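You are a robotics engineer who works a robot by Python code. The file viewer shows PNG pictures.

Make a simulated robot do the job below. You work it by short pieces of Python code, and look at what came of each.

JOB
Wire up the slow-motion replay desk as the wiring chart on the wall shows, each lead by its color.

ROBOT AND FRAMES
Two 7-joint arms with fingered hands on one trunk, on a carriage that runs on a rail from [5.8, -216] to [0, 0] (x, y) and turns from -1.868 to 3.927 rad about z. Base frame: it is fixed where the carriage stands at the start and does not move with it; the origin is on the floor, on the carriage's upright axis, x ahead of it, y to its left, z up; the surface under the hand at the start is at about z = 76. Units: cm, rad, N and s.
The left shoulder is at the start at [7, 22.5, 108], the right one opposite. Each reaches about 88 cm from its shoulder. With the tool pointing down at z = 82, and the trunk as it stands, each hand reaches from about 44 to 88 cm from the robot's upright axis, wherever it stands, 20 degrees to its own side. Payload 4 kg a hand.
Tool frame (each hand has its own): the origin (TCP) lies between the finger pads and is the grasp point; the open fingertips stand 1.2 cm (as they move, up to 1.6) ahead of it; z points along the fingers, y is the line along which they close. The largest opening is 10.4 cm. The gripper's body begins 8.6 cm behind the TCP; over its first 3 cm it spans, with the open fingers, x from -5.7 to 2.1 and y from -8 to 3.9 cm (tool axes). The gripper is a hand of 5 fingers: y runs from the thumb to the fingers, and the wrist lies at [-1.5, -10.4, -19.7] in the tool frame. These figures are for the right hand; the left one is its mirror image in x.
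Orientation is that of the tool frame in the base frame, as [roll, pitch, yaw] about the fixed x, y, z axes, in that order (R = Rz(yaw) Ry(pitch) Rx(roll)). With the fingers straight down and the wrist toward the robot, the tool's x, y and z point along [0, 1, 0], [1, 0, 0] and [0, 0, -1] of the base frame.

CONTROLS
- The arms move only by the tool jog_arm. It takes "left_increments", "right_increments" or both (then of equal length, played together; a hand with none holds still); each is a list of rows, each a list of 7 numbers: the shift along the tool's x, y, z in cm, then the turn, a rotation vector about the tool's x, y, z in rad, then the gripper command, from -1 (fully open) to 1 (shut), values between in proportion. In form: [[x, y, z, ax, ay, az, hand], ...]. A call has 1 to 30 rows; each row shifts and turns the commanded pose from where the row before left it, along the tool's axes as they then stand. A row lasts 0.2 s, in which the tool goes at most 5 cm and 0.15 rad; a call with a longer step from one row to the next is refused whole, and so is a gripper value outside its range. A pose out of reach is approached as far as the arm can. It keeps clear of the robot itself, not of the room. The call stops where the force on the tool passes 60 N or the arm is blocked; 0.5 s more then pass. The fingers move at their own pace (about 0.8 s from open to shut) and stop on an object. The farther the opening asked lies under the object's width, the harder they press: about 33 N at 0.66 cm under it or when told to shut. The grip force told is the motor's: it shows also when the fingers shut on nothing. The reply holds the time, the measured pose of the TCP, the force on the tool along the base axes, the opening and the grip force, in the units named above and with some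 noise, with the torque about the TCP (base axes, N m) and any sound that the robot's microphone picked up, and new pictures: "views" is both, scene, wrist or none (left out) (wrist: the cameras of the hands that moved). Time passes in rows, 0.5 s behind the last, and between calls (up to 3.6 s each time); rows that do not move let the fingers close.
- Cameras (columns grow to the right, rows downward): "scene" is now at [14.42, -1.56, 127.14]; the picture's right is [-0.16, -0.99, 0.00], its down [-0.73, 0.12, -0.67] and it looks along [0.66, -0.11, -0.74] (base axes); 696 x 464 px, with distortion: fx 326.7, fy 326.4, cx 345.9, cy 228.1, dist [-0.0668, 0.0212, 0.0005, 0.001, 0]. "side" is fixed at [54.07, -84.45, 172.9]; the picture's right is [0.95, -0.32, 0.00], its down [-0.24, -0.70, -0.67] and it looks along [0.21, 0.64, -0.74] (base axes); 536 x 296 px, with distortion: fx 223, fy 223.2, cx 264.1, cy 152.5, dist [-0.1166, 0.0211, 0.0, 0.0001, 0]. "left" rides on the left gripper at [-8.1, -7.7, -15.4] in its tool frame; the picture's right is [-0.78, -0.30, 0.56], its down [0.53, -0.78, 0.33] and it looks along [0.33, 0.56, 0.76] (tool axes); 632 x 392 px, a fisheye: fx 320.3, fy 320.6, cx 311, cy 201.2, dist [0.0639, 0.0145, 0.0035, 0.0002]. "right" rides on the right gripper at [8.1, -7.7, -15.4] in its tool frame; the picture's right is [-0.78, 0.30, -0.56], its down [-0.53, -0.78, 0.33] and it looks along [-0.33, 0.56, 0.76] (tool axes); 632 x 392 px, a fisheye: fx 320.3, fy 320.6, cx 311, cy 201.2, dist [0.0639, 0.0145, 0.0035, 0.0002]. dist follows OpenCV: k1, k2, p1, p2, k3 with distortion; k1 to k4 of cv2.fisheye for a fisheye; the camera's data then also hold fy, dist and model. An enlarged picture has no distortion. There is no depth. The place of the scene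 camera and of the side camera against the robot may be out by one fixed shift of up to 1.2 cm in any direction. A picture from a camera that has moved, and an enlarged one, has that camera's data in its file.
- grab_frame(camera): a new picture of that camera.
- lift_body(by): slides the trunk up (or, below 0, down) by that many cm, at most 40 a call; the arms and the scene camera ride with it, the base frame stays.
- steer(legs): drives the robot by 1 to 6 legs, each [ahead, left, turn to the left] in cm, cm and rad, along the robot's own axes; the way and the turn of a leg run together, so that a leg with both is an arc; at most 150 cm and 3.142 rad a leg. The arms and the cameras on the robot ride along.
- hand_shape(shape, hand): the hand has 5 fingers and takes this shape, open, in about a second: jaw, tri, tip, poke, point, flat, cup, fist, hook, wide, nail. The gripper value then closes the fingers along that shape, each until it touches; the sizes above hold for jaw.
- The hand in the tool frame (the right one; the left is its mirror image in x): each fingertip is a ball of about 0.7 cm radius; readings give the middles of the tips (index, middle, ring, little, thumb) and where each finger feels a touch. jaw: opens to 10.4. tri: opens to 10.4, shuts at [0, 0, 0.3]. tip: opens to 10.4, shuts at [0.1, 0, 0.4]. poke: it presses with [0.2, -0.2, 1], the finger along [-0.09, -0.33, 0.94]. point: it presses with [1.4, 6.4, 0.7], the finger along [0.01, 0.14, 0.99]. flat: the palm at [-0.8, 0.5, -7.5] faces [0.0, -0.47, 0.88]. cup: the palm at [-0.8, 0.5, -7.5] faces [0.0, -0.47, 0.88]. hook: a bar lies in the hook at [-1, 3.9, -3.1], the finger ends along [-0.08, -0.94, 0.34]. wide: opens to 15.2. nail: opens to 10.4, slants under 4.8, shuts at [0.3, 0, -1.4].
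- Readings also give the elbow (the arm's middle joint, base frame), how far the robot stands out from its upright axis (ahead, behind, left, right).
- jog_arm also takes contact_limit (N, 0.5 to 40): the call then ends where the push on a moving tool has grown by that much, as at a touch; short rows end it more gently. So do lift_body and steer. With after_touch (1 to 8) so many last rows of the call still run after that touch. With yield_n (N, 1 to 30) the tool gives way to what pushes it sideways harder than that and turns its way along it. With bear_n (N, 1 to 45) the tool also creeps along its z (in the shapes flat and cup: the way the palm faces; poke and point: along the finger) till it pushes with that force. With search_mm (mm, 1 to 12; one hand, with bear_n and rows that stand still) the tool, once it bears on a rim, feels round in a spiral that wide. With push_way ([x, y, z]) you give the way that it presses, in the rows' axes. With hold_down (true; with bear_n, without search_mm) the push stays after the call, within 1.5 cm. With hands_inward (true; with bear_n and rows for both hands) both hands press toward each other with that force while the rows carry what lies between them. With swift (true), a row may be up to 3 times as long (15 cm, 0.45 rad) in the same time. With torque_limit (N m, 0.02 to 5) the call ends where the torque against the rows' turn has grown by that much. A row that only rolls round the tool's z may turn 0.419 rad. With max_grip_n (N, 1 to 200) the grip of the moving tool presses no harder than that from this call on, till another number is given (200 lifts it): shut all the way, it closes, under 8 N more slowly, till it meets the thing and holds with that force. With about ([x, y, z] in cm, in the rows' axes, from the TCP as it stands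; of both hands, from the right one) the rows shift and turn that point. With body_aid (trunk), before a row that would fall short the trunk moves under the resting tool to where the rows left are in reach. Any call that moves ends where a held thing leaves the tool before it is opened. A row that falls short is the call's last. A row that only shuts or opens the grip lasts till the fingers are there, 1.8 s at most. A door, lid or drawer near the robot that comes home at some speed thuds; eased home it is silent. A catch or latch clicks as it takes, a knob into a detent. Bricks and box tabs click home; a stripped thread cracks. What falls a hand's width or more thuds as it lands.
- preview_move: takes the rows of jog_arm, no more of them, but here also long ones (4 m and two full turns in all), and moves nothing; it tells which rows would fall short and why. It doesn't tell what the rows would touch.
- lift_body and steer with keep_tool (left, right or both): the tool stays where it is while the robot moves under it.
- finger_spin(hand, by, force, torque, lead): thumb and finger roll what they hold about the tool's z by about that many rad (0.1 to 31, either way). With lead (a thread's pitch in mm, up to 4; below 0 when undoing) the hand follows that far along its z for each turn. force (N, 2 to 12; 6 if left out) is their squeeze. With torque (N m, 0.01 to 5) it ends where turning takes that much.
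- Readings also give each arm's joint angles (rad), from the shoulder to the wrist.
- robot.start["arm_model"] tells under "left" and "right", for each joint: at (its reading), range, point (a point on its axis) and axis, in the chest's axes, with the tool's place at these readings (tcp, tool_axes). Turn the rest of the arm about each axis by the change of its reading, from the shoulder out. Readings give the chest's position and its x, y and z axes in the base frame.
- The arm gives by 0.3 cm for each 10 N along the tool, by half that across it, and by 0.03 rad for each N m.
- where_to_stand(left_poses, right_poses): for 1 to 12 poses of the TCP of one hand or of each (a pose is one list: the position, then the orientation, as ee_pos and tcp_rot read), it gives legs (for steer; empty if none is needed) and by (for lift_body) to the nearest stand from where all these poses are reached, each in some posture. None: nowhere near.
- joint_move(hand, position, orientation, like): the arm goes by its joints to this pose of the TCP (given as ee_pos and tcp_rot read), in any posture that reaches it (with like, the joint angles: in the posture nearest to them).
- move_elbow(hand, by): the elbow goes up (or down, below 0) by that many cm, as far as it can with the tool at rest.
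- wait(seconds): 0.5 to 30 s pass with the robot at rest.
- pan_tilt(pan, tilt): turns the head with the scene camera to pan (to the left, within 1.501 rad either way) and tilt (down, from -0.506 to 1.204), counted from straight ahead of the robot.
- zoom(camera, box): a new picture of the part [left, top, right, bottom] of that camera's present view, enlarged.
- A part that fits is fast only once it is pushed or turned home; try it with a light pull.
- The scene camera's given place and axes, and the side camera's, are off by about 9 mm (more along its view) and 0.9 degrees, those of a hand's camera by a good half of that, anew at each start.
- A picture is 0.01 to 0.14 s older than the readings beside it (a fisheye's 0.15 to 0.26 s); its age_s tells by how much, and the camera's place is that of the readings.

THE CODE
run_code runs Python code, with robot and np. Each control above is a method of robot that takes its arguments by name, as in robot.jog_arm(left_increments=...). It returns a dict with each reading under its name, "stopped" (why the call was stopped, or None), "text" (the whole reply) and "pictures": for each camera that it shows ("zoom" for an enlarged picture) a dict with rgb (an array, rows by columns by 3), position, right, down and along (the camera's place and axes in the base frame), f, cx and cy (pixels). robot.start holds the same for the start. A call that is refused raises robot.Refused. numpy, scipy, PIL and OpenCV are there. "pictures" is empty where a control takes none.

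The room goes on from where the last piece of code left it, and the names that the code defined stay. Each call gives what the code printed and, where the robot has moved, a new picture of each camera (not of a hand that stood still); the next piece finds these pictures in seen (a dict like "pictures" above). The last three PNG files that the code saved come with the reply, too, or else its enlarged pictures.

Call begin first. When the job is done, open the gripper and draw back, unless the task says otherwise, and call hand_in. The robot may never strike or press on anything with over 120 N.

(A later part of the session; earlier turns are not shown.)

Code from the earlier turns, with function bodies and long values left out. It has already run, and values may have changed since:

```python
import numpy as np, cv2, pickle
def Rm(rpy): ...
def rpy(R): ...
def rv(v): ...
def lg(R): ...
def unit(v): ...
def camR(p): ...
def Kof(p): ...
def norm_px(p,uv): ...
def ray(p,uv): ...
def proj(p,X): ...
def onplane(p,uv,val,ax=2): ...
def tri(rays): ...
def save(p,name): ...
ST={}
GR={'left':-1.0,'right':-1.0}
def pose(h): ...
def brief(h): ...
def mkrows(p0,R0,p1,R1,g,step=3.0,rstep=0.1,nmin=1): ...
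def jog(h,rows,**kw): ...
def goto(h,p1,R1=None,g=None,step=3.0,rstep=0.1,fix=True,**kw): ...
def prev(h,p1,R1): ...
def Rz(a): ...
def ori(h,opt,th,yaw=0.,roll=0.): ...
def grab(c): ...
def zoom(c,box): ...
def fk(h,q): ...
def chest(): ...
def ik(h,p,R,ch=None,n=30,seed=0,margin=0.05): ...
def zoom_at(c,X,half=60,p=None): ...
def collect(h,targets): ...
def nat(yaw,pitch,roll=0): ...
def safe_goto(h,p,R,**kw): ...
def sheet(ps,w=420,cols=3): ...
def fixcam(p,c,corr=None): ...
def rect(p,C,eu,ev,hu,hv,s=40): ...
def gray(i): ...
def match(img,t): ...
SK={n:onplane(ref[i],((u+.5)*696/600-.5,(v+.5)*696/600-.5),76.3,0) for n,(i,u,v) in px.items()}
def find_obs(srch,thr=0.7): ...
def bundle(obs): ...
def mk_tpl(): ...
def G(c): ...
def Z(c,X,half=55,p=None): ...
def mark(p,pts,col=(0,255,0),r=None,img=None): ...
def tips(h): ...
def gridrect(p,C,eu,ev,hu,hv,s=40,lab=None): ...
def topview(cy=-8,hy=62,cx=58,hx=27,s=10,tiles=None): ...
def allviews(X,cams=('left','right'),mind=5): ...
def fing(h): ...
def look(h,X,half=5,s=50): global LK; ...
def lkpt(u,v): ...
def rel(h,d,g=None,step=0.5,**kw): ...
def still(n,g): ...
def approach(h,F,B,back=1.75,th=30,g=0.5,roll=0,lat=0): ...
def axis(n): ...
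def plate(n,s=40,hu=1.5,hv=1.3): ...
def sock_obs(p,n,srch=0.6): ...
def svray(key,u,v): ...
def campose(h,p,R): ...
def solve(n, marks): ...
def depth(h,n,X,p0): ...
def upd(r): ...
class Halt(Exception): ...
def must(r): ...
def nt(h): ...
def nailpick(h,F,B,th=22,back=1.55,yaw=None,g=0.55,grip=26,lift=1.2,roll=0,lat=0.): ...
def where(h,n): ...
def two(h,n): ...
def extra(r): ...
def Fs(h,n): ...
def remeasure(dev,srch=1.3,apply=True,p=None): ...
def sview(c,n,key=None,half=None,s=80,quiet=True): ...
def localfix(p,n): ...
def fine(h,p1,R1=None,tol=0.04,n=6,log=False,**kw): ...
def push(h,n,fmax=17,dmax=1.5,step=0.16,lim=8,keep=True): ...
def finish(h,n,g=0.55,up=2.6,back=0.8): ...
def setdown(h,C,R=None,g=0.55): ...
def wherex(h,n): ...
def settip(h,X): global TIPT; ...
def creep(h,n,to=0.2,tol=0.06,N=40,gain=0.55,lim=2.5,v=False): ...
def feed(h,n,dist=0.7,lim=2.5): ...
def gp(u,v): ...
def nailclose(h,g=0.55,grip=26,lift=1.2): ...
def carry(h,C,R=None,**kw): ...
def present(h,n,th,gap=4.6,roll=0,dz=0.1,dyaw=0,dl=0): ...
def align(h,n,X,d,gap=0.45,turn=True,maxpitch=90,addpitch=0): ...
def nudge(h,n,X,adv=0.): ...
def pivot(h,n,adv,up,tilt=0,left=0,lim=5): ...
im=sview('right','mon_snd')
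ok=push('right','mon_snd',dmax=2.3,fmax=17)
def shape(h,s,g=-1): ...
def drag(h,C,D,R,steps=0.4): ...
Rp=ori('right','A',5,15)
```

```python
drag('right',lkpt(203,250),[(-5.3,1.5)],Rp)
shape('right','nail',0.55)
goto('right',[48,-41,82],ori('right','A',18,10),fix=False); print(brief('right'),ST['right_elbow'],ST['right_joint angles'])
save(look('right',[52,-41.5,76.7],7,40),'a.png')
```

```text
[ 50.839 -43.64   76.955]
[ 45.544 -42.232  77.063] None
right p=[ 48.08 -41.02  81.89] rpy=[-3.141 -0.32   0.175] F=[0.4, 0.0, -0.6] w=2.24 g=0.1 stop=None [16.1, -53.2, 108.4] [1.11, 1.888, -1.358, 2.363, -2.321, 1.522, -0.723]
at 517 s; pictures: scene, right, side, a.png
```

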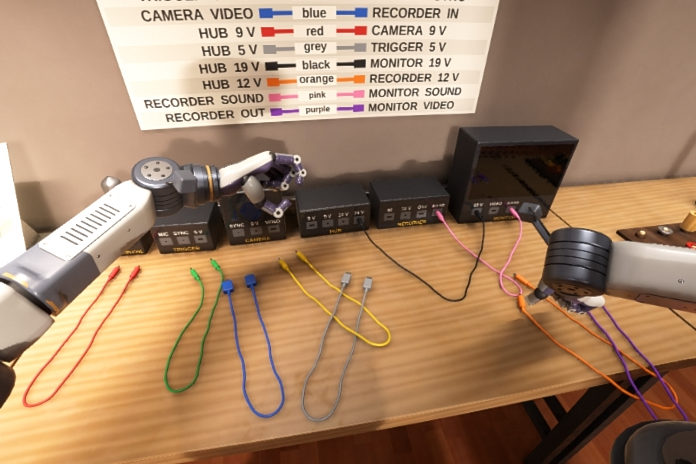

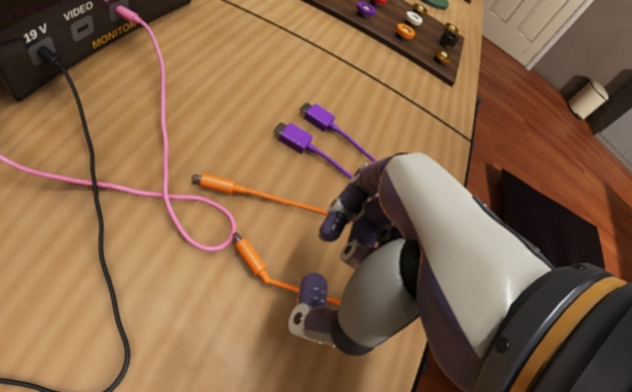

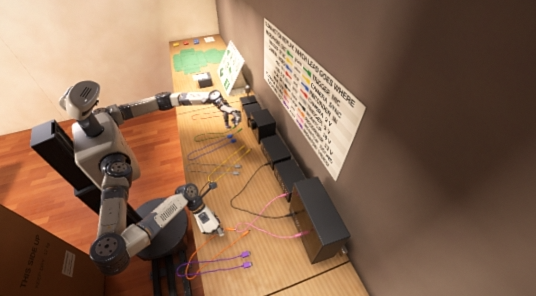

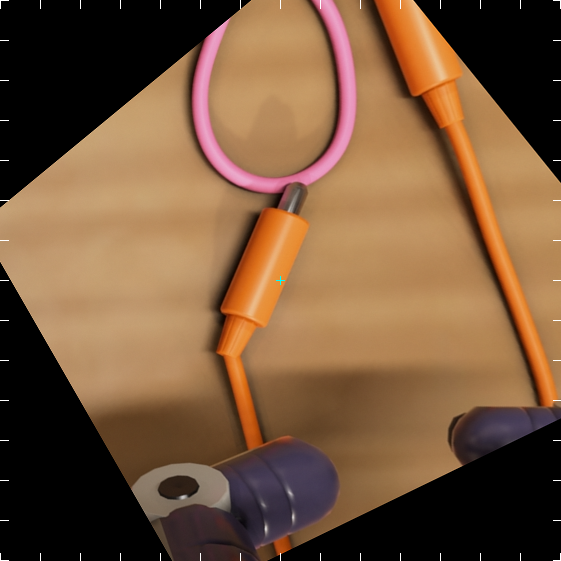

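```python
def nailpick(h,F,B,th=22,back=1.8,yaw=None,g=0.55,grip=26,lift=1.2,roll=0,lat=0.,zmax=76.95):
    d=unit((F-B)*[1,1,0]); y0=np.degrees(np.arctan2(d[1],d[0])); yaw=y0 if yaw is None else yaw
    R=ori(h,'A',th,yaw,roll); C=F-d*back+lat*np.array([-d[1],d[0],0]); C[2]=77.6; P=C-R@nt(h)
    p,R0=pose(h); rows=mkrows(p,R0,P+[0,0,2.2],R,g)
    must(jog(h,rows)); must(jog(h,mkrows(P+[0,0,2.2],R,P,R,g,0.6),contact_limit=4))
    if np.linalg.norm(pose(h)[0]-P)>0.45: raise Halt('short of pick pose '+str(pose(h)[0]-P))
    rel(h,[0,0,-1.3],step=0.12,contact_limit=2.5); dn=list(R.T@[0,0,-1.])
    jog(h,still(4,g),bear_n=3,push_way=dn)
    T=np.array(tips(h)); print('yaw',round(y0,1),'down',T[[0,4],2],ST[h+'_touch'])
    if T[[0,4],2].mean()>zmax: raise Halt('tips stand too high')
    jog(h,still(8,1.0),bear_n=3,push_way=dn,max_grip_n=6); print(ST[h+'_gripper_width'],fing(h))
    must(rel(h,[0,0,lift],step=0.4)); must(jog(h,still(4,1.0),max_grip_n=grip)); print(brief(h),fing(h))
    return C
C=nailpick('right',lkpt(285,215),lkpt(243,316),th=24,yaw=-12,back=1.85)
print(safe_goto('left',[67,24,96],nat(-64,41,-28)),ST['left_elbow'])
carry('right',[53,-39,83],ori('right','A',24,5))
carry('right',[62,-22,83],ori('right','A',24,20))
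print(prev('right',SK['hub_12']-axis('hub_12')[0]*1.2-ori('right','A',16,4)@nt('right'),ori('right','A',16,4))['text'].split('\n')[0])
carry('right',[70,-10,82],ori('right','A',24,10)); print(brief('right'),ST['right_joint angles'])
```

```text
yaw -22.6 down [76.845 77.042] [None, None, None, None, [-0.22, -2.21, -0.74]]
0.71 [0.46, 0.87, -1.43] [0.27, -1.35, -1.61] touch=[[0.27, 0.66, -1.2], None, None, None, [0.22, -0.69, -1.43]]
right p=[ 52.2  -41.08  76.44] rpy=[ 3.136 -0.416 -0.209] F=[-0.3, -0.9, -0.9] w=0.63 g=11.3 stop=None [0.47, 0.89, -1.34] [0.26, -1.19, -1.56] touch=[[0.56, 0.41, -1.19], None, None, None, [0.33, -0.68, -1.42]]
True [32.68, 33.82, 103.81]
every row is in reach
right p=[70.22 -9.98 80.7 ] rpy=[ 3.141 -0.418  0.175] F=[0.1, -0.4, -0.9] w=0.55 g=11.9 stop=None [1.468, 0.686, -1.618, 1.571, -2.309, 1.834, -0.463]
at 538 s; pictures: scene, right, left, side
```

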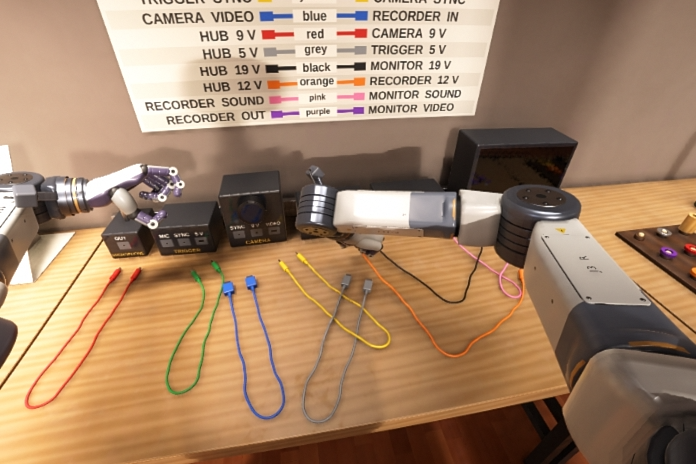

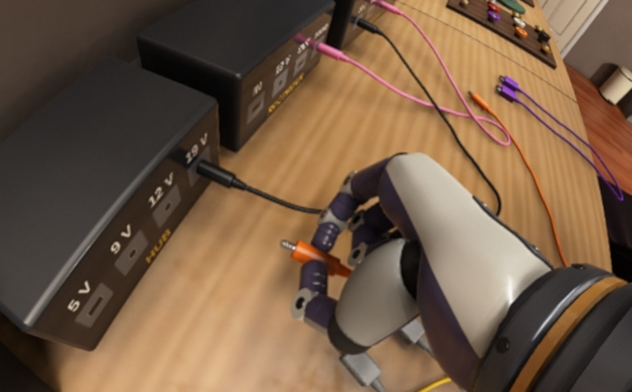

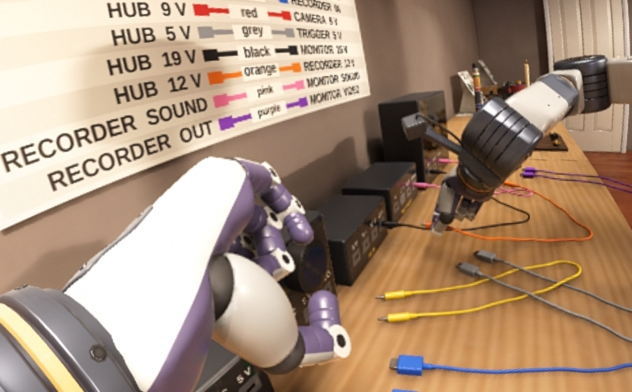

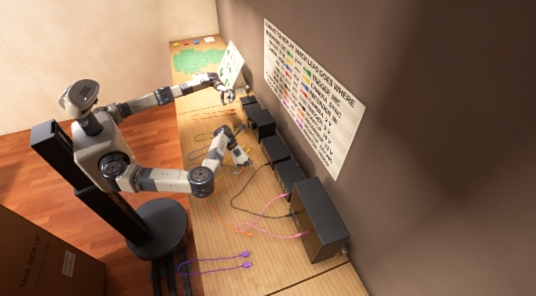

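```python
def handbox(h,p,R):
    s=1 if h=='right' else -1
    pts=np.array([[x*s,y,z] for x in(-5.8,2.4) for y in(-6.8,6.5) for z in(-12.9,1.0)]+[[8.5*s,-8.3,-16.5],[-1.5*s,-10.4,-19.7]])
    W=p+pts@R.T; return W.min(0).round(1),W.max(0).round(1)
Rl=nat(-68,48,-28); pl=np.array([68,26,91.])
print(campose('left',pl,Rl),handbox('left',pl,Rl))
print(safe_goto('left',pl,Rl),ST['left_elbow'])
present('right','hub_12',23,gap=4.6,roll=-12)
two('right','hub_12');
```

```text
(array([57.146, 39.515, 98.849]), array([ 0.582, -0.778, -0.236])) (array([56.5, 21.2, 83.2]), array([ 76.6,  47.5, 104. ]))
SKIP [68. 26. 91.] left hand would fall short: row 1, 2 (row 1: the arm is stretched; short by 2.5 cm and 0.052 rad; no clear posture reaches the last pose from here; it does with the tool turned by [0.297, -0.262, 0.349] rad about the base axes; with body_aid the robot looks for a place from which the rows are in reach)
False [32.18, 33.39, 103.92]
right p=[76.28 -9.14 78.67] rpy=[ 2.912 -0.398  0.163] F=[0.5, 0.0, -0.8] w=0.54 g=11.6 stop=None [0.52, 0.75, -1.47] [0.51, -1.18, -1.51] touch=[[0.44, 0.4, -1.17], None, None, None, [0.34, -0.7, -1.38]]
at 540 s; pictures: scene, right, side, a.png
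```

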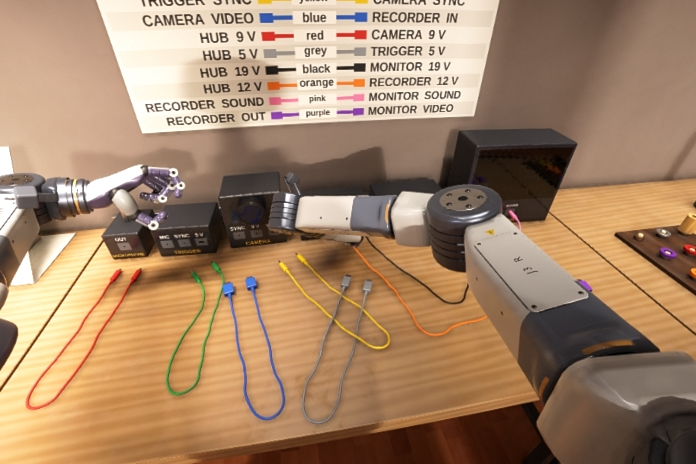

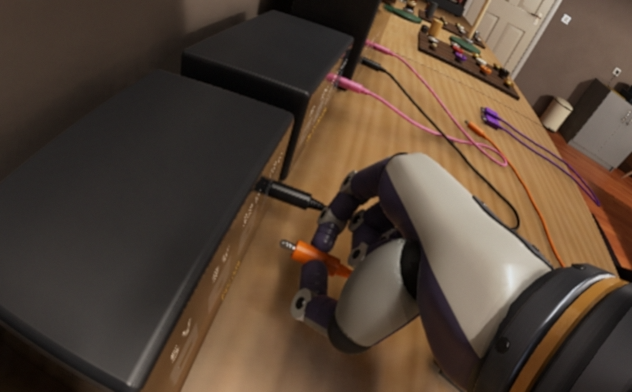

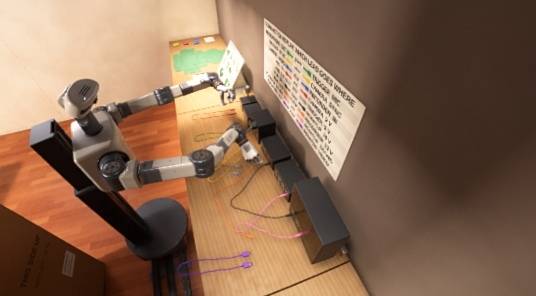

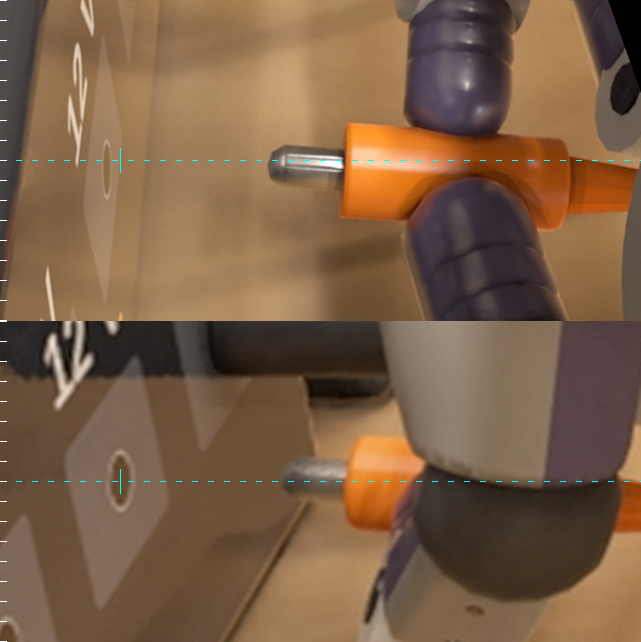

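```python
X,d=solve('hub_12',{'right':((107,169),(269,165),(635,191)),'left':((120,160),(283,155),(640,186))})
align('right','hub_12',X,d,1.2)
Rl=nat(-64,48,-28); pl=np.array([65,22,90.])
print(campose('left',pl,Rl),handbox('left',pl,Rl))
print(safe_goto('left',pl,Rl),ST['left_elbow'])
two('right','hub_12');
```

```text
tip along -2.03 left -0.01 up 0.07 | yaw -1.4 pitch 5.0 res [0.01 0.01]
[-1.22 -0.05 -0.09] right p=[76.99 -9.17 78.7 ] rpy=[ 2.924 -0.312  0.177] F=[-0.6, -0.1, 0.1] w=0.54 g=11.3 stop=None
(array([53.23 , 34.725, 97.849]), array([ 0.635, -0.736, -0.236])) (array([52.5, 17.4, 82.2]), array([ 73.6,  43.1, 103. ]))
True [26.85, 41.34, 94.06]
at 543 s; pictures: scene, right, left, side, a.png
```

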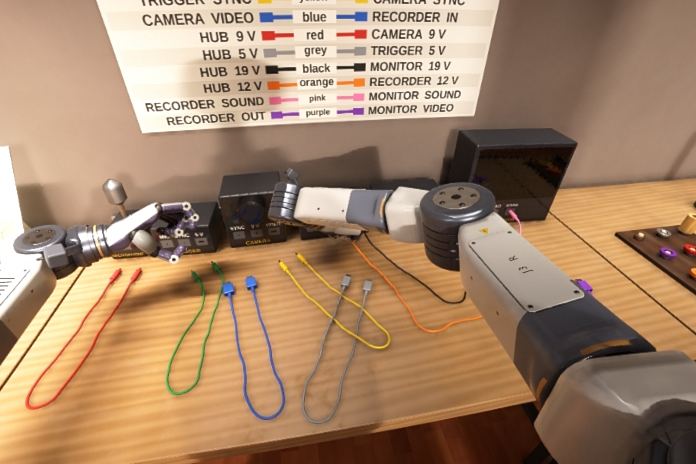

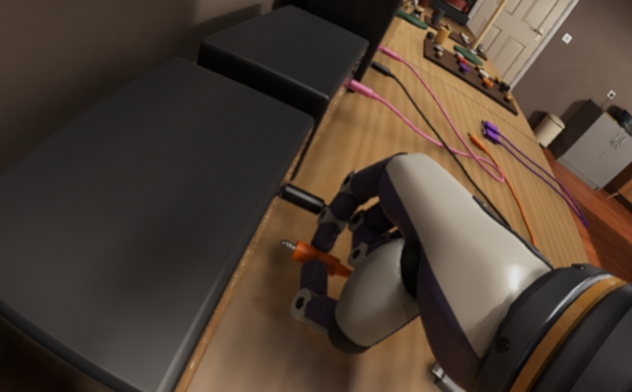

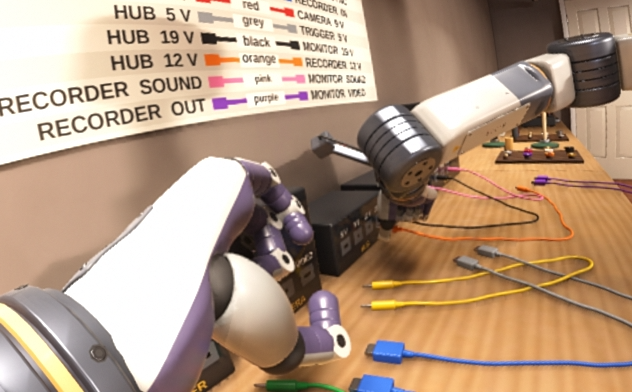

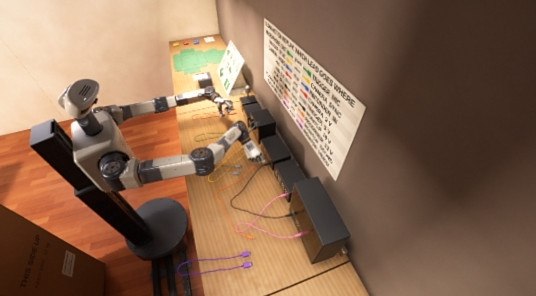

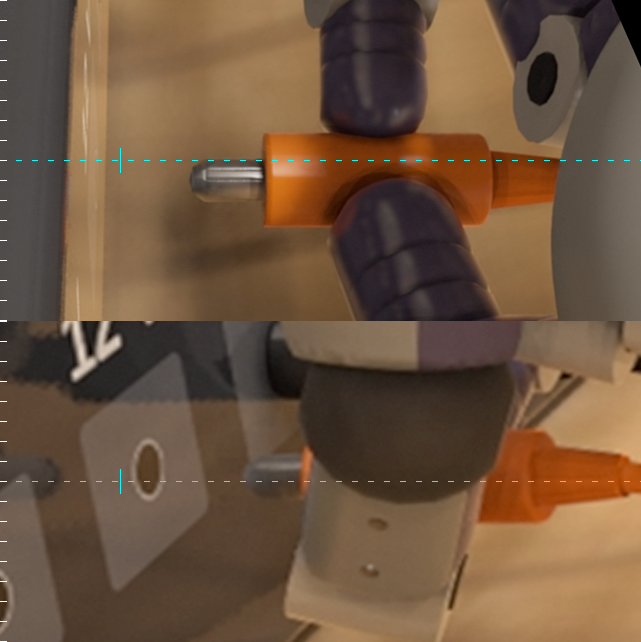

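```python
def push(h,n,fmax=17,dmax=1.6,step=0.16,lim=8,comply=0.035,first=None):
    a,l=axis(n); F=np.zeros(3)
    for i in range(18):
        p,R=pose(h); c=np.zeros(3)
        if abs(F[1])>1.5: c+=l*np.clip(F[1]*comply,-.1,.1)
        if abs(F[2])>1.5: c[2]+=np.clip(F[2]*comply,-.1,.1)
        r=jog(h,mkrows(p,R,p+a*step+c,R,1.0,0.06)+still(3,1.0),contact_limit=lim)
        w=where(h,n); F=Fs(h,n); print('  ',w,F,ST[h+'_gripper_width'],ST[h+'_grip_force'],extra(r)[:90])
        if 'snap' in str(r.get('heard','')) or 'click' in str(r.get('heard','')): return True
        if (r['stopped'] and 'left the tool' in r['stopped']) or F[0]<-fmax or w[0]>dmax: return False
    return False
X,d=solve('hub_12',{'right':((93,178),(190,181),(555,179)),'left':((148,149),(246,154),(630,154))})
nudge('right','hub_12',X,0.9)
feed('right','hub_12',0.8)
two('right','hub_12');
```

```text
tip along -1.22 left -0.00 up -0.07 | yaw 0.5 pitch 0.1 res [0. 0.]
feed [0.15 0.09 0.08] [-0.6  0.4 -0.8] 0.48 15.3 stopped in row 10 (right hand): the force on the tool changed by as much as was asked; the
at 546 s; pictures: scene, right, side, a.png
```

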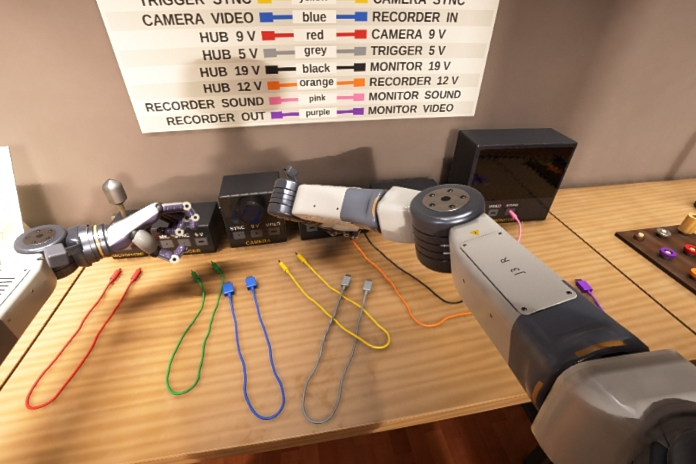

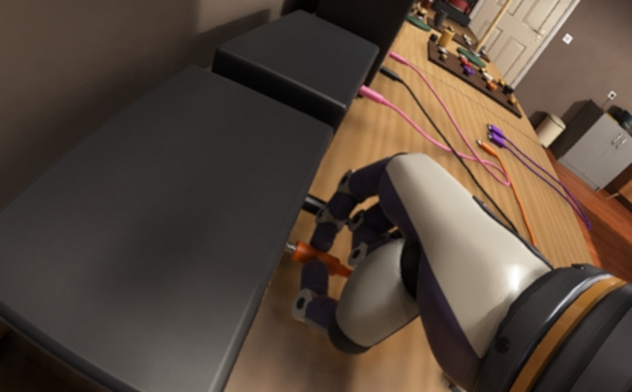

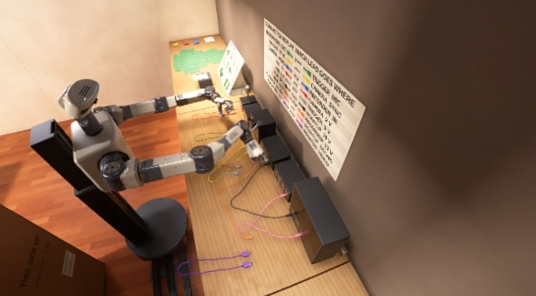

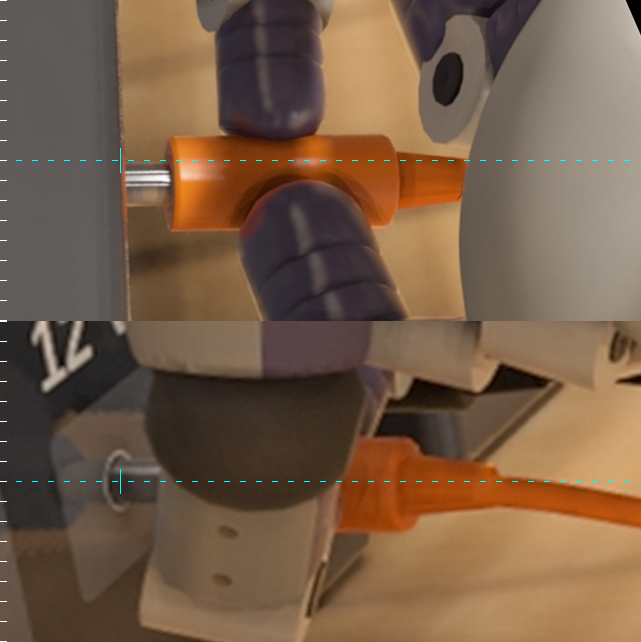

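```python
ok=push('right','hub_12'); print(ok)
if ok:
    finish('right','hub_12',g=0.6,back=1.0,up=2.8)
    goto('right',[70,-14,87],ori('right','A',22,8),fix=False)
    save(Z('left',SK['hub_12'],53),'b.png')
    goto('right',[58,-42,84],ori('right','A',22,5),fix=False)
    save(look('right',[61,-43,76.7],7,40),'a.png')
    remeasure('hub'); remeasure('rec')
else: two('right','hub_12')
```

```text
[0.2  0.07 0.07] [-1.9 -0.3 -0.8] 0.46 11.2 
   [0.45 0.12 0.06] [-1.6  0.3 -0.4] 0.42 26.1 
   [0.49 0.03 0.06] [-7.3 -0.4  0.1] 0.37 25.5 
   [0.68 0.14 0.12] [-8.1 -0.1 -1.2] 0.37 25.6 
   [0.75 0.13 0.02] [-8.6 -1.3 -0.5] 0.37 25.7 
   [0.77 0.08 0.02] [-10.3  -2.    0.1] 0.37 25.8 
   [0.92 0.1  0.13] [-9.4 -0.3 -0.5] 0.37 26.0 
   [ 1.05 -0.01  0.05] [-10.   -0.6   0.2] 0.44 26.2 
   [1.29 0.05 0.09] [-13.1  -1.2   0.7] 0.45 25.7 heard: snap
True
pull test [ 0.98  0.11 -0.12] [3.2 2.9 0.3] 
right p=[79.11 -8.99 78.62] rpy=[ 2.925 -0.307  0.179] F=[-0.9, 1.0, 0.6] w=2.11 g=0.0 stop=None
hub 2 shift [-0.02  0.06] turn -0.13
rec 3 shift [-0.05  0.03] turn 0.37
at 573 s; pictures: scene, right, side, b.png, a.png
```

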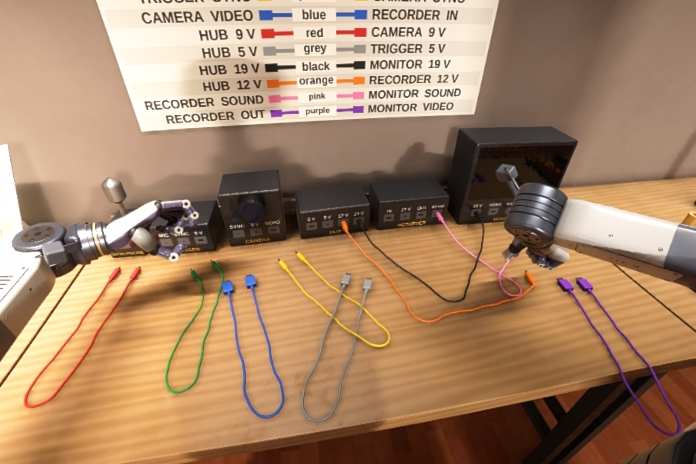

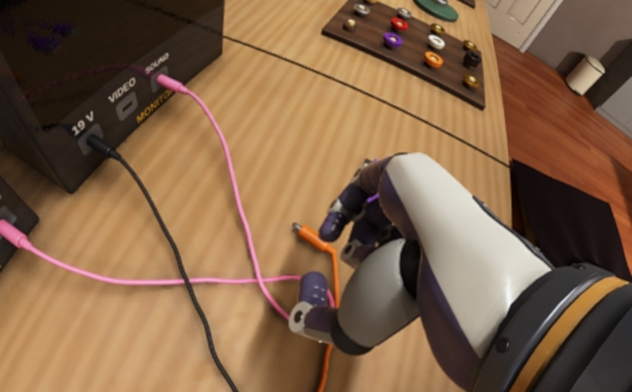

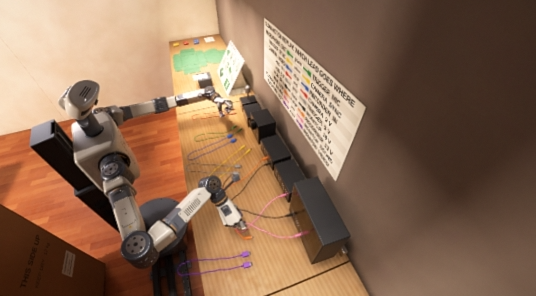

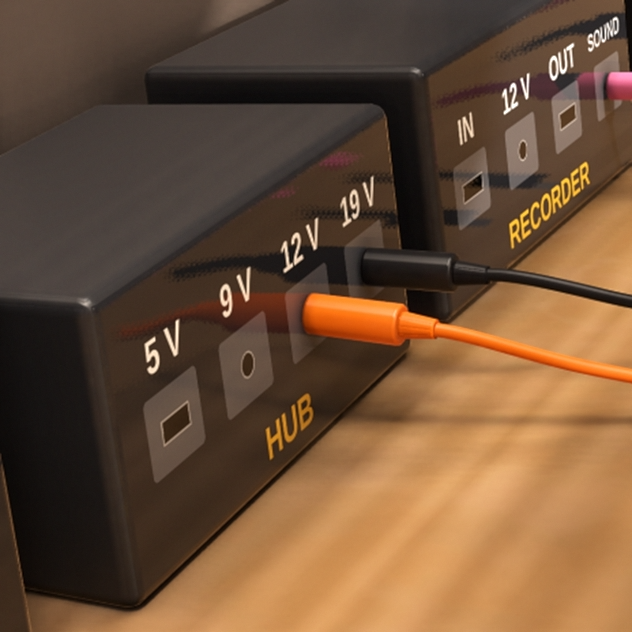

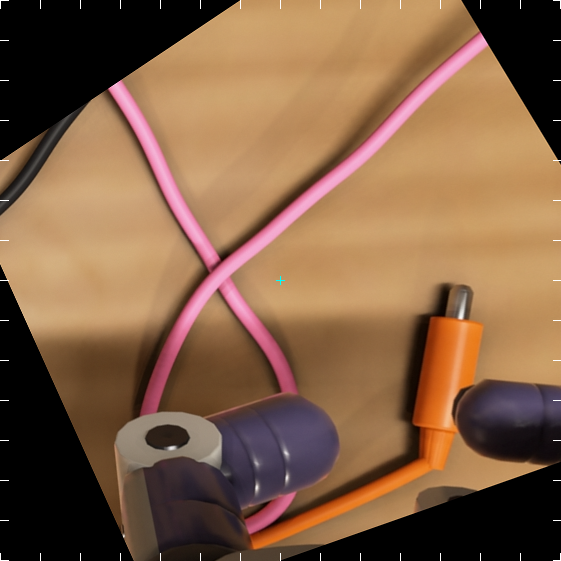

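```python
C=nailpick('right',lkpt(457,321),lkpt(437,427),th=24,yaw=-17,back=1.8,lat=-0.45)
carry('right',[59,-45,83],ori('right','A',24,0))
carry('right',[68,-27,83],ori('right','A',24,0))
present('right','rec_12',23,gap=4.6)
print(safe_goto('left',[65,8,91],nat(-64,48,-28)),ST['left_elbow'])
two('right','rec_12');
```

```text
yaw -10.7 down [76.707 76.827] [[-0.29, 2.03, -0.81], None, None, None, [-0.22, -2.24, -0.72]]
0.62 [0.45, 0.85, -1.26] [0.31, -1.26, -1.51] touch=[[0.16, 0.66, -1.14], None, None, None, [0.49, -0.86, -1.28]]
right p=[ 58.46 -47.58  76.44] rpy=[-3.138 -0.42  -0.3  ] F=[-0.1, -1.0, -0.5] w=0.43 g=11.8 stop=None [0.35, 0.79, -1.25] [0.31, -1.26, -1.51] touch=[[0.27, 0.31, -1.08], None, None, None, [0.55, -0.85, -1.1]]
right p=[ 76.66 -24.96  78.58] rpy=[-3.137 -0.402  0.03 ] F=[-0.4, -0.3, 0.6] w=0.41 g=11.7 stop=None [0.35, 0.79, -1.25] [0.31, -1.26, -1.51] touch=[[0.38, 0.34, -1.15], None, None, None, [0.41, -0.79, -1.23]]
True [28.14, 37.6, 92.05]
at 593 s; pictures: scene, right, left, side, a.png
```

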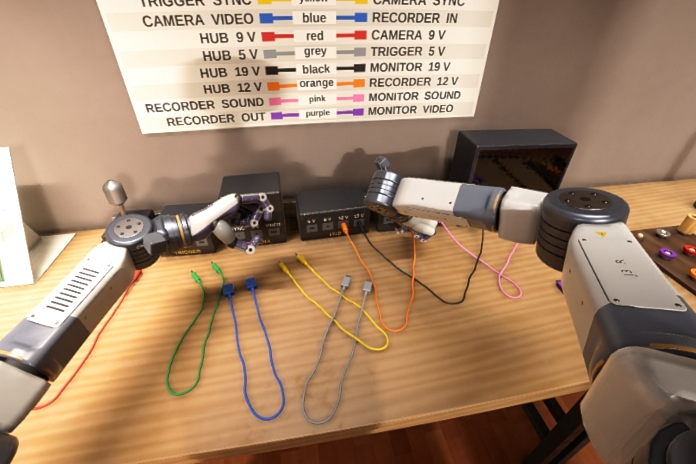

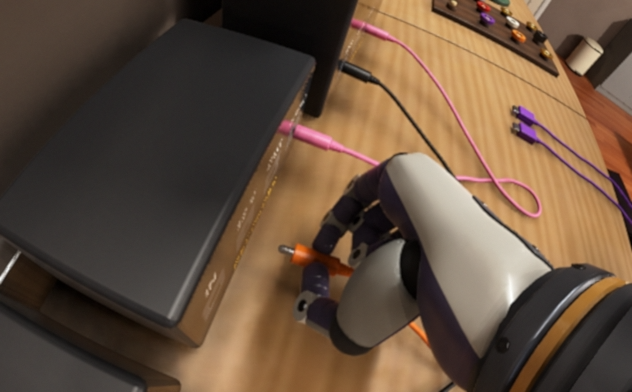

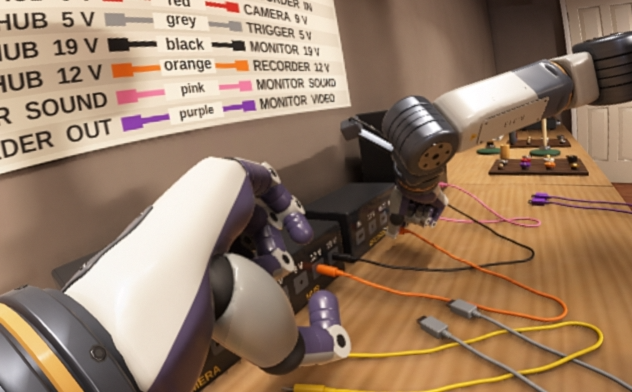

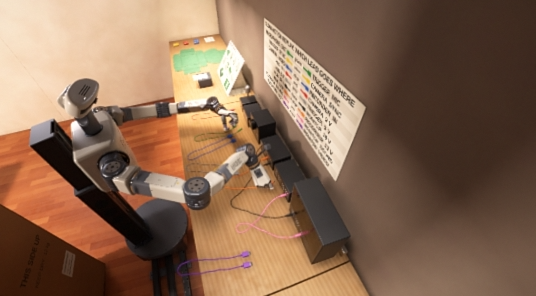

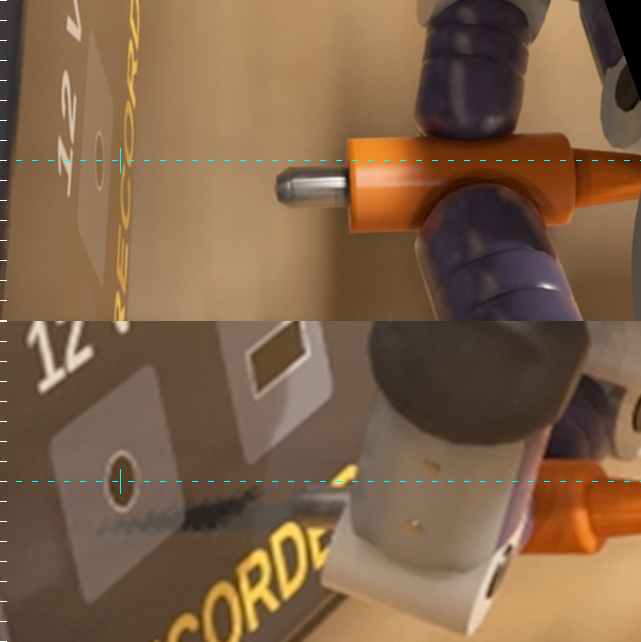

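```python
X,d=solve('rec_12',{'right':((99,161),(276,188),(640,176)),'left':((121,160),(292,186),(640,186))})
align('right','rec_12',X,d,0.7)
two('right','rec_12');
```

```text
tip along -2.21 left 0.26 up -0.24 | yaw 2.5 pitch 1.1 res [0. 0.]
[-0.74  0.05  0.09] right p=[ 78.08 -25.02  78.95] rpy=[-3.138 -0.385 -0.021] F=[1.2, -0.7, 0.3] w=0.41 g=12.2 stop=None
at 594 s; pictures: scene, right, side, a.png
```

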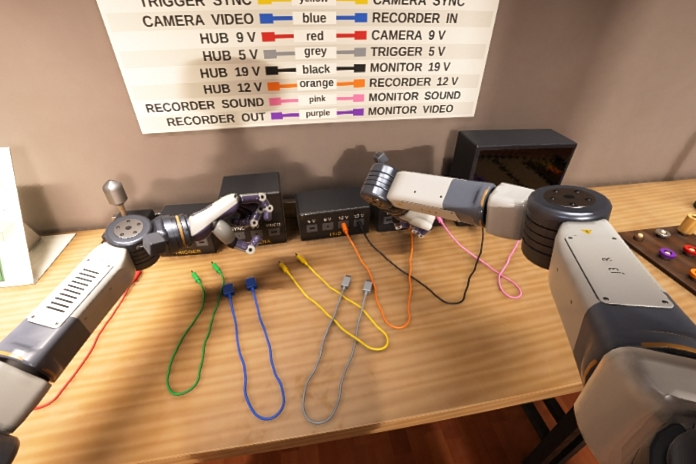

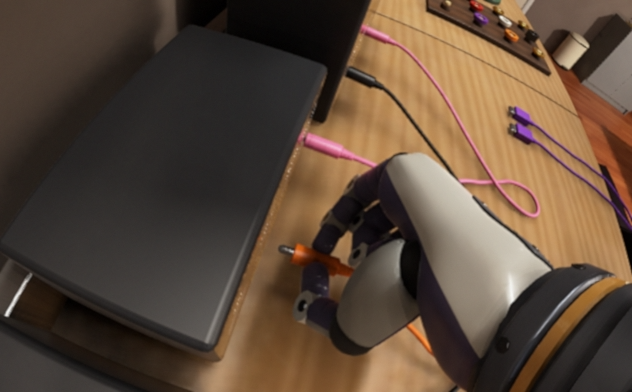

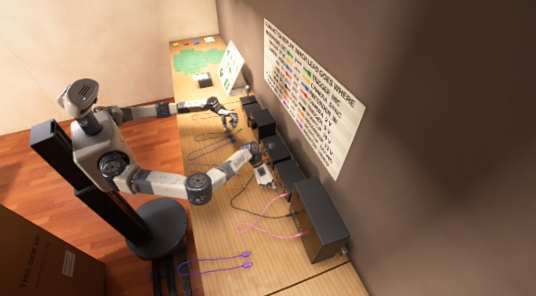

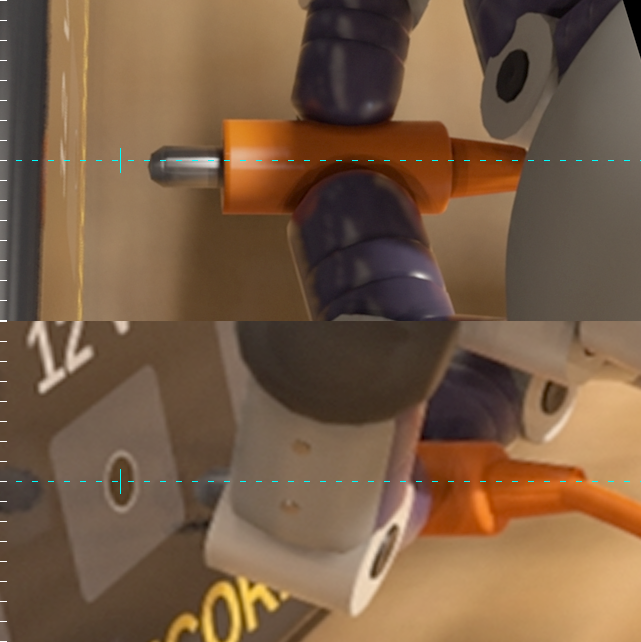

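```python
X,d=solve('rec_12',{'right':((76,166),(148,166),(525,168)),'left':((121,160),(196,166),(585,167))})
nudge('right','rec_12',X,0.55)
feed('right','rec_12',0.8)
im=two('right','rec_12')
```

```text
tip along -0.90 left -0.05 up -0.10 | yaw -0.3 pitch 0.0 res [0. 0.]
feed [ 0.1  -0.02 -0.12] [-0.4 -0.3 -0.5] 0.34 21.3 stopped in row 9 (right hand): the force on the tool changed by as much as was asked; the
at 597 s; pictures: scene, right, side, a.png
```

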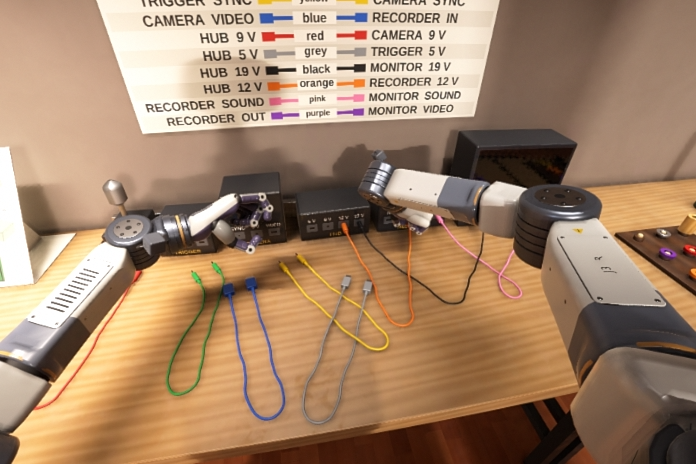

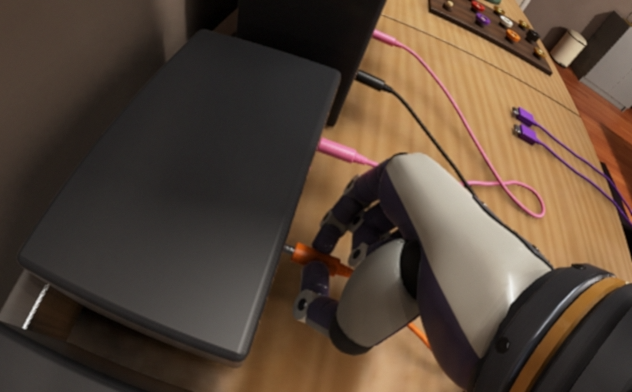

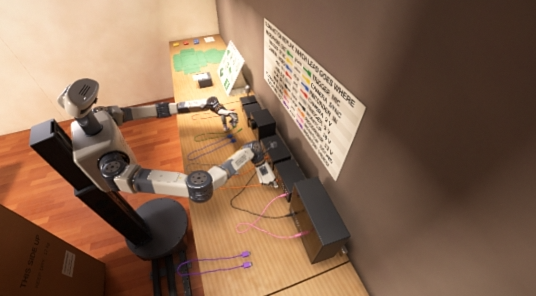

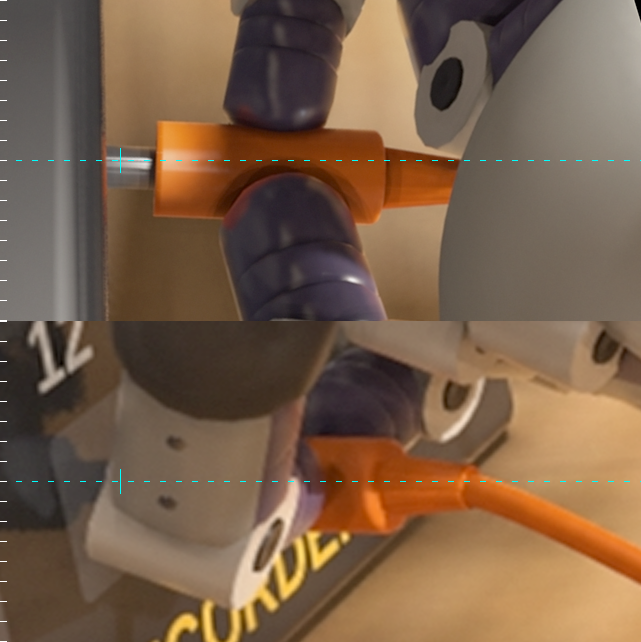

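```python
ok=push('right','rec_12',fmax=5.5,dmax=0.55)
two('right','rec_12');
```

```text
[ 0.11 -0.04 -0.14] [-2.1  1.7 -1.1] 0.34 26.3 
   [ 0.25 -0.03 -0.22] [-4.1  0.5 -1.2] 0.33 26.5 
   [ 0.37  0.06 -0.28] [-5.1 -1.  -1.5] 0.33 26.3 
   [ 0.37  0.01 -0.14] [-8.9  0.1 -1. ] 0.33 26.3
at 603 s; pictures: scene, right, side, a.png
```

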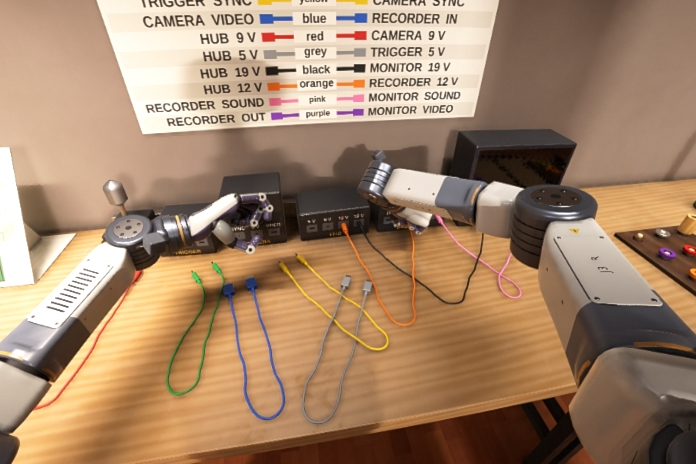

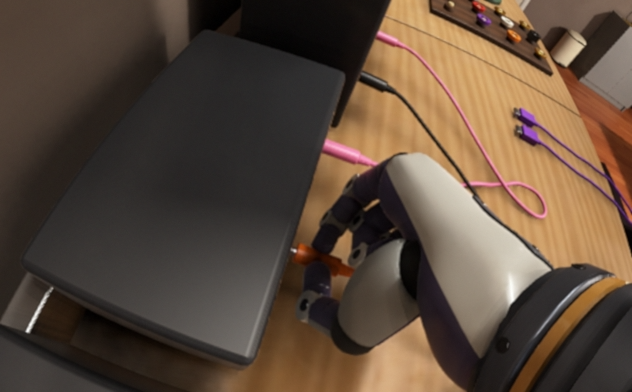

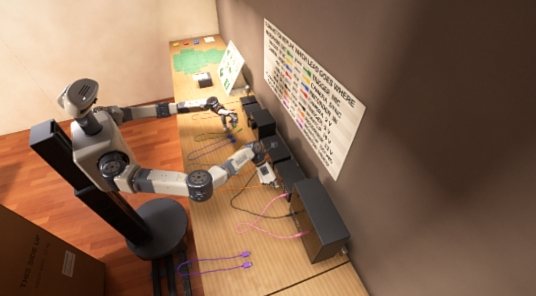

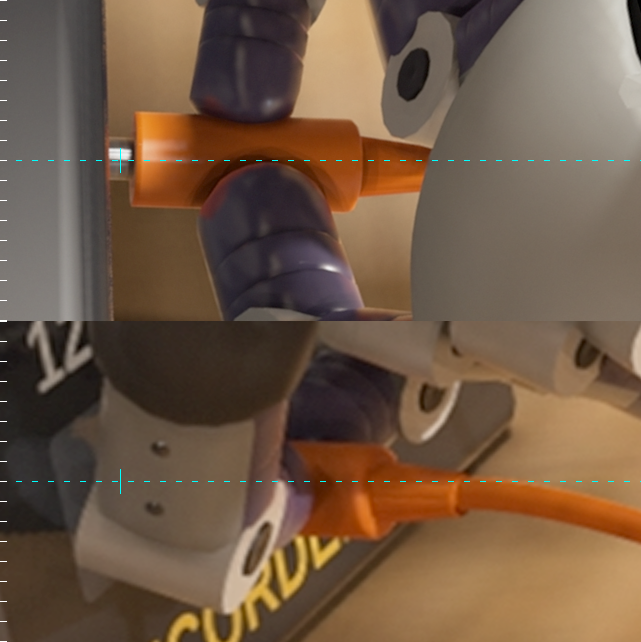

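```python
ok=push('right','rec_12'); print(ok)
if ok:
    finish('right','rec_12',back=1.0,up=2.8)
    goto('right',[70,-30,87],ori('right','A',26,0),fix=False)
    save(Z('left',SK['rec_12'],53),'b.png')
    goto('right',[52,-54,84],ori('right','A',30,0),fix=False); print(brief('right'),ST['right_elbow'],ST['right_joint angles'])
    shape('right','tip',0.3)
    save(look('right',[55.5,-56,77.2],7,40),'a.png')
    remeasure('rec'); remeasure('mon')
else: two('right','rec_12')
```

```text
[ 0.33 -0.05 -0.1 ] [-9.5  0.8 -1.9] 0.29 26.2 
   [ 0.64  0.06 -0.18] [-12.7  -0.9  -1.7] 0.29 26.1 
   [ 0.84  0.   -0.06] [-10.2  -0.    0.2] 0.29 25.7 
   [ 1.1  -0.06 -0.11] [-12.    0.6   1.8] 0.31 25.3 heard: snap
True
pull test [ 0.82  0.04 -0.24] [ 3.1 -1.2 -0.5] 
right p=[ 79.78 -24.89  78.83] rpy=[-3.14  -0.376 -0.018] F=[-0.8, -1.0, -0.2] w=2.41 g=0.1 stop=None
right p=[ 52.05 -54.15  83.82] rpy=[ 3.141 -0.523  0.002] F=[0.1, 0.4, 0.2] w=2.37 g=0.1 stop=None [10.67, -53.26, 105.09] [1.511, 2.018, -1.677, 2.08, -2.445, 1.311, -0.845]
rec 2 shift [ 0.04 -0.04] turn -0.07
mon 1 shift [ 0.02 -0.03] turn 0.0
at 627 s; pictures: scene, right, side, b.png, a.png
```

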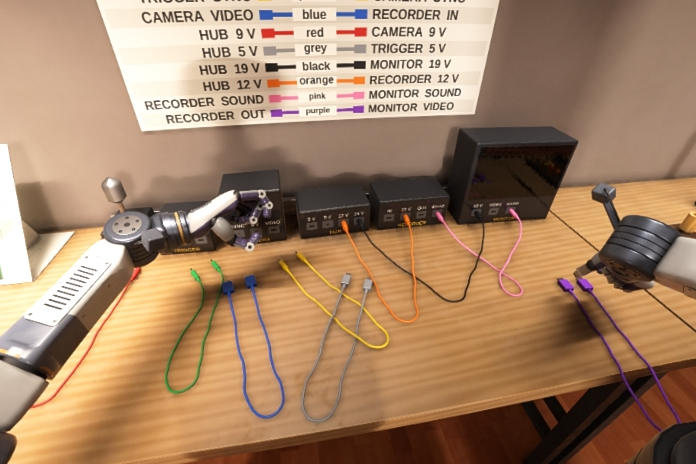

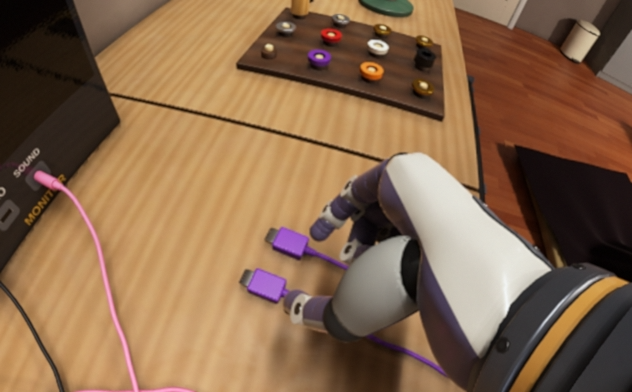

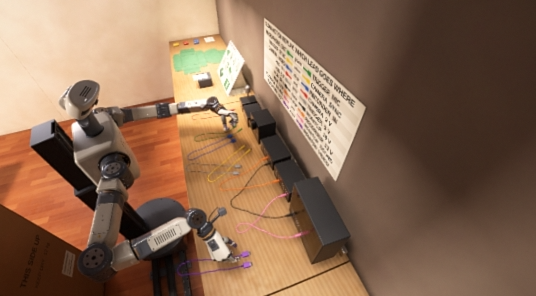

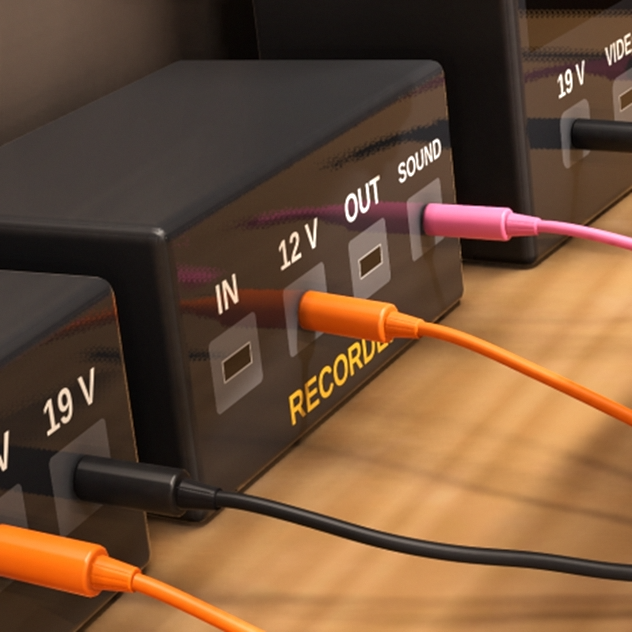

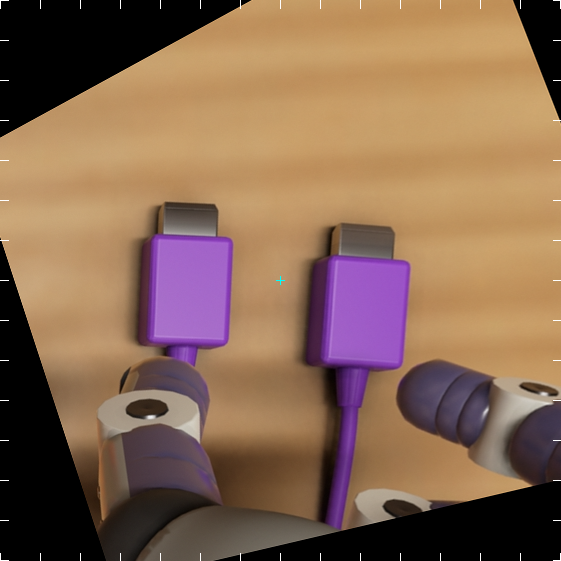

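```python
def nt(h):
    if ST[h+'_shape']=='tip': return np.array([0.05 if h=='right' else -0.05,0,0.35])
    return np.array([0.3 if h=='right' else -0.3,0,-1.45])
C=nailpick('right',lkpt(192,237),lkpt(188,345),th=30,back=1.85,g=0.45,grip=20,zmax=77.08)
jog('right',still(10,1.0),max_grip_n=26); print(brief('right'),fing('right'))
save(sheet([Z('right',C,60),Z('scene',C,58)],632,2),'b.png')
```

```text
yaw -2.1 down [76.846 76.946] [None, None, None, None, [-0.48, -2.36, 1.18]]
1.64 [0.03, 1.65, 0.41] [0.16, -1.48, 0.21] touch=[[0.08, 1.2, 0.43], None, None, None, [-0.14, -1.2, 0.62]]
right p=[ 54.66 -53.43  78.39] rpy=[ 3.141 -0.529 -0.034] F=[0.8, -0.2, -0.7] w=1.57 g=9.3 stop=None [0.03, 1.65, 0.46] [0.13, -1.54, 0.31] touch=[[0.09, 1.21, 0.45], None, None, None, [0.19, -0.86, 0.31]]
right p=[ 54.65 -53.44  78.38] rpy=[ 3.141 -0.527 -0.034] F=[0.2, 0.2, -0.4] w=1.56 g=11.5 stop=None [0.08, 1.53, 0.44] [0.13, -1.54, 0.31] touch=[[0.05, 1.12, 0.39], None, None, None, [0.13, -1.0, 0.27]]
at 639 s; pictures: scene, right, side, b.png
```

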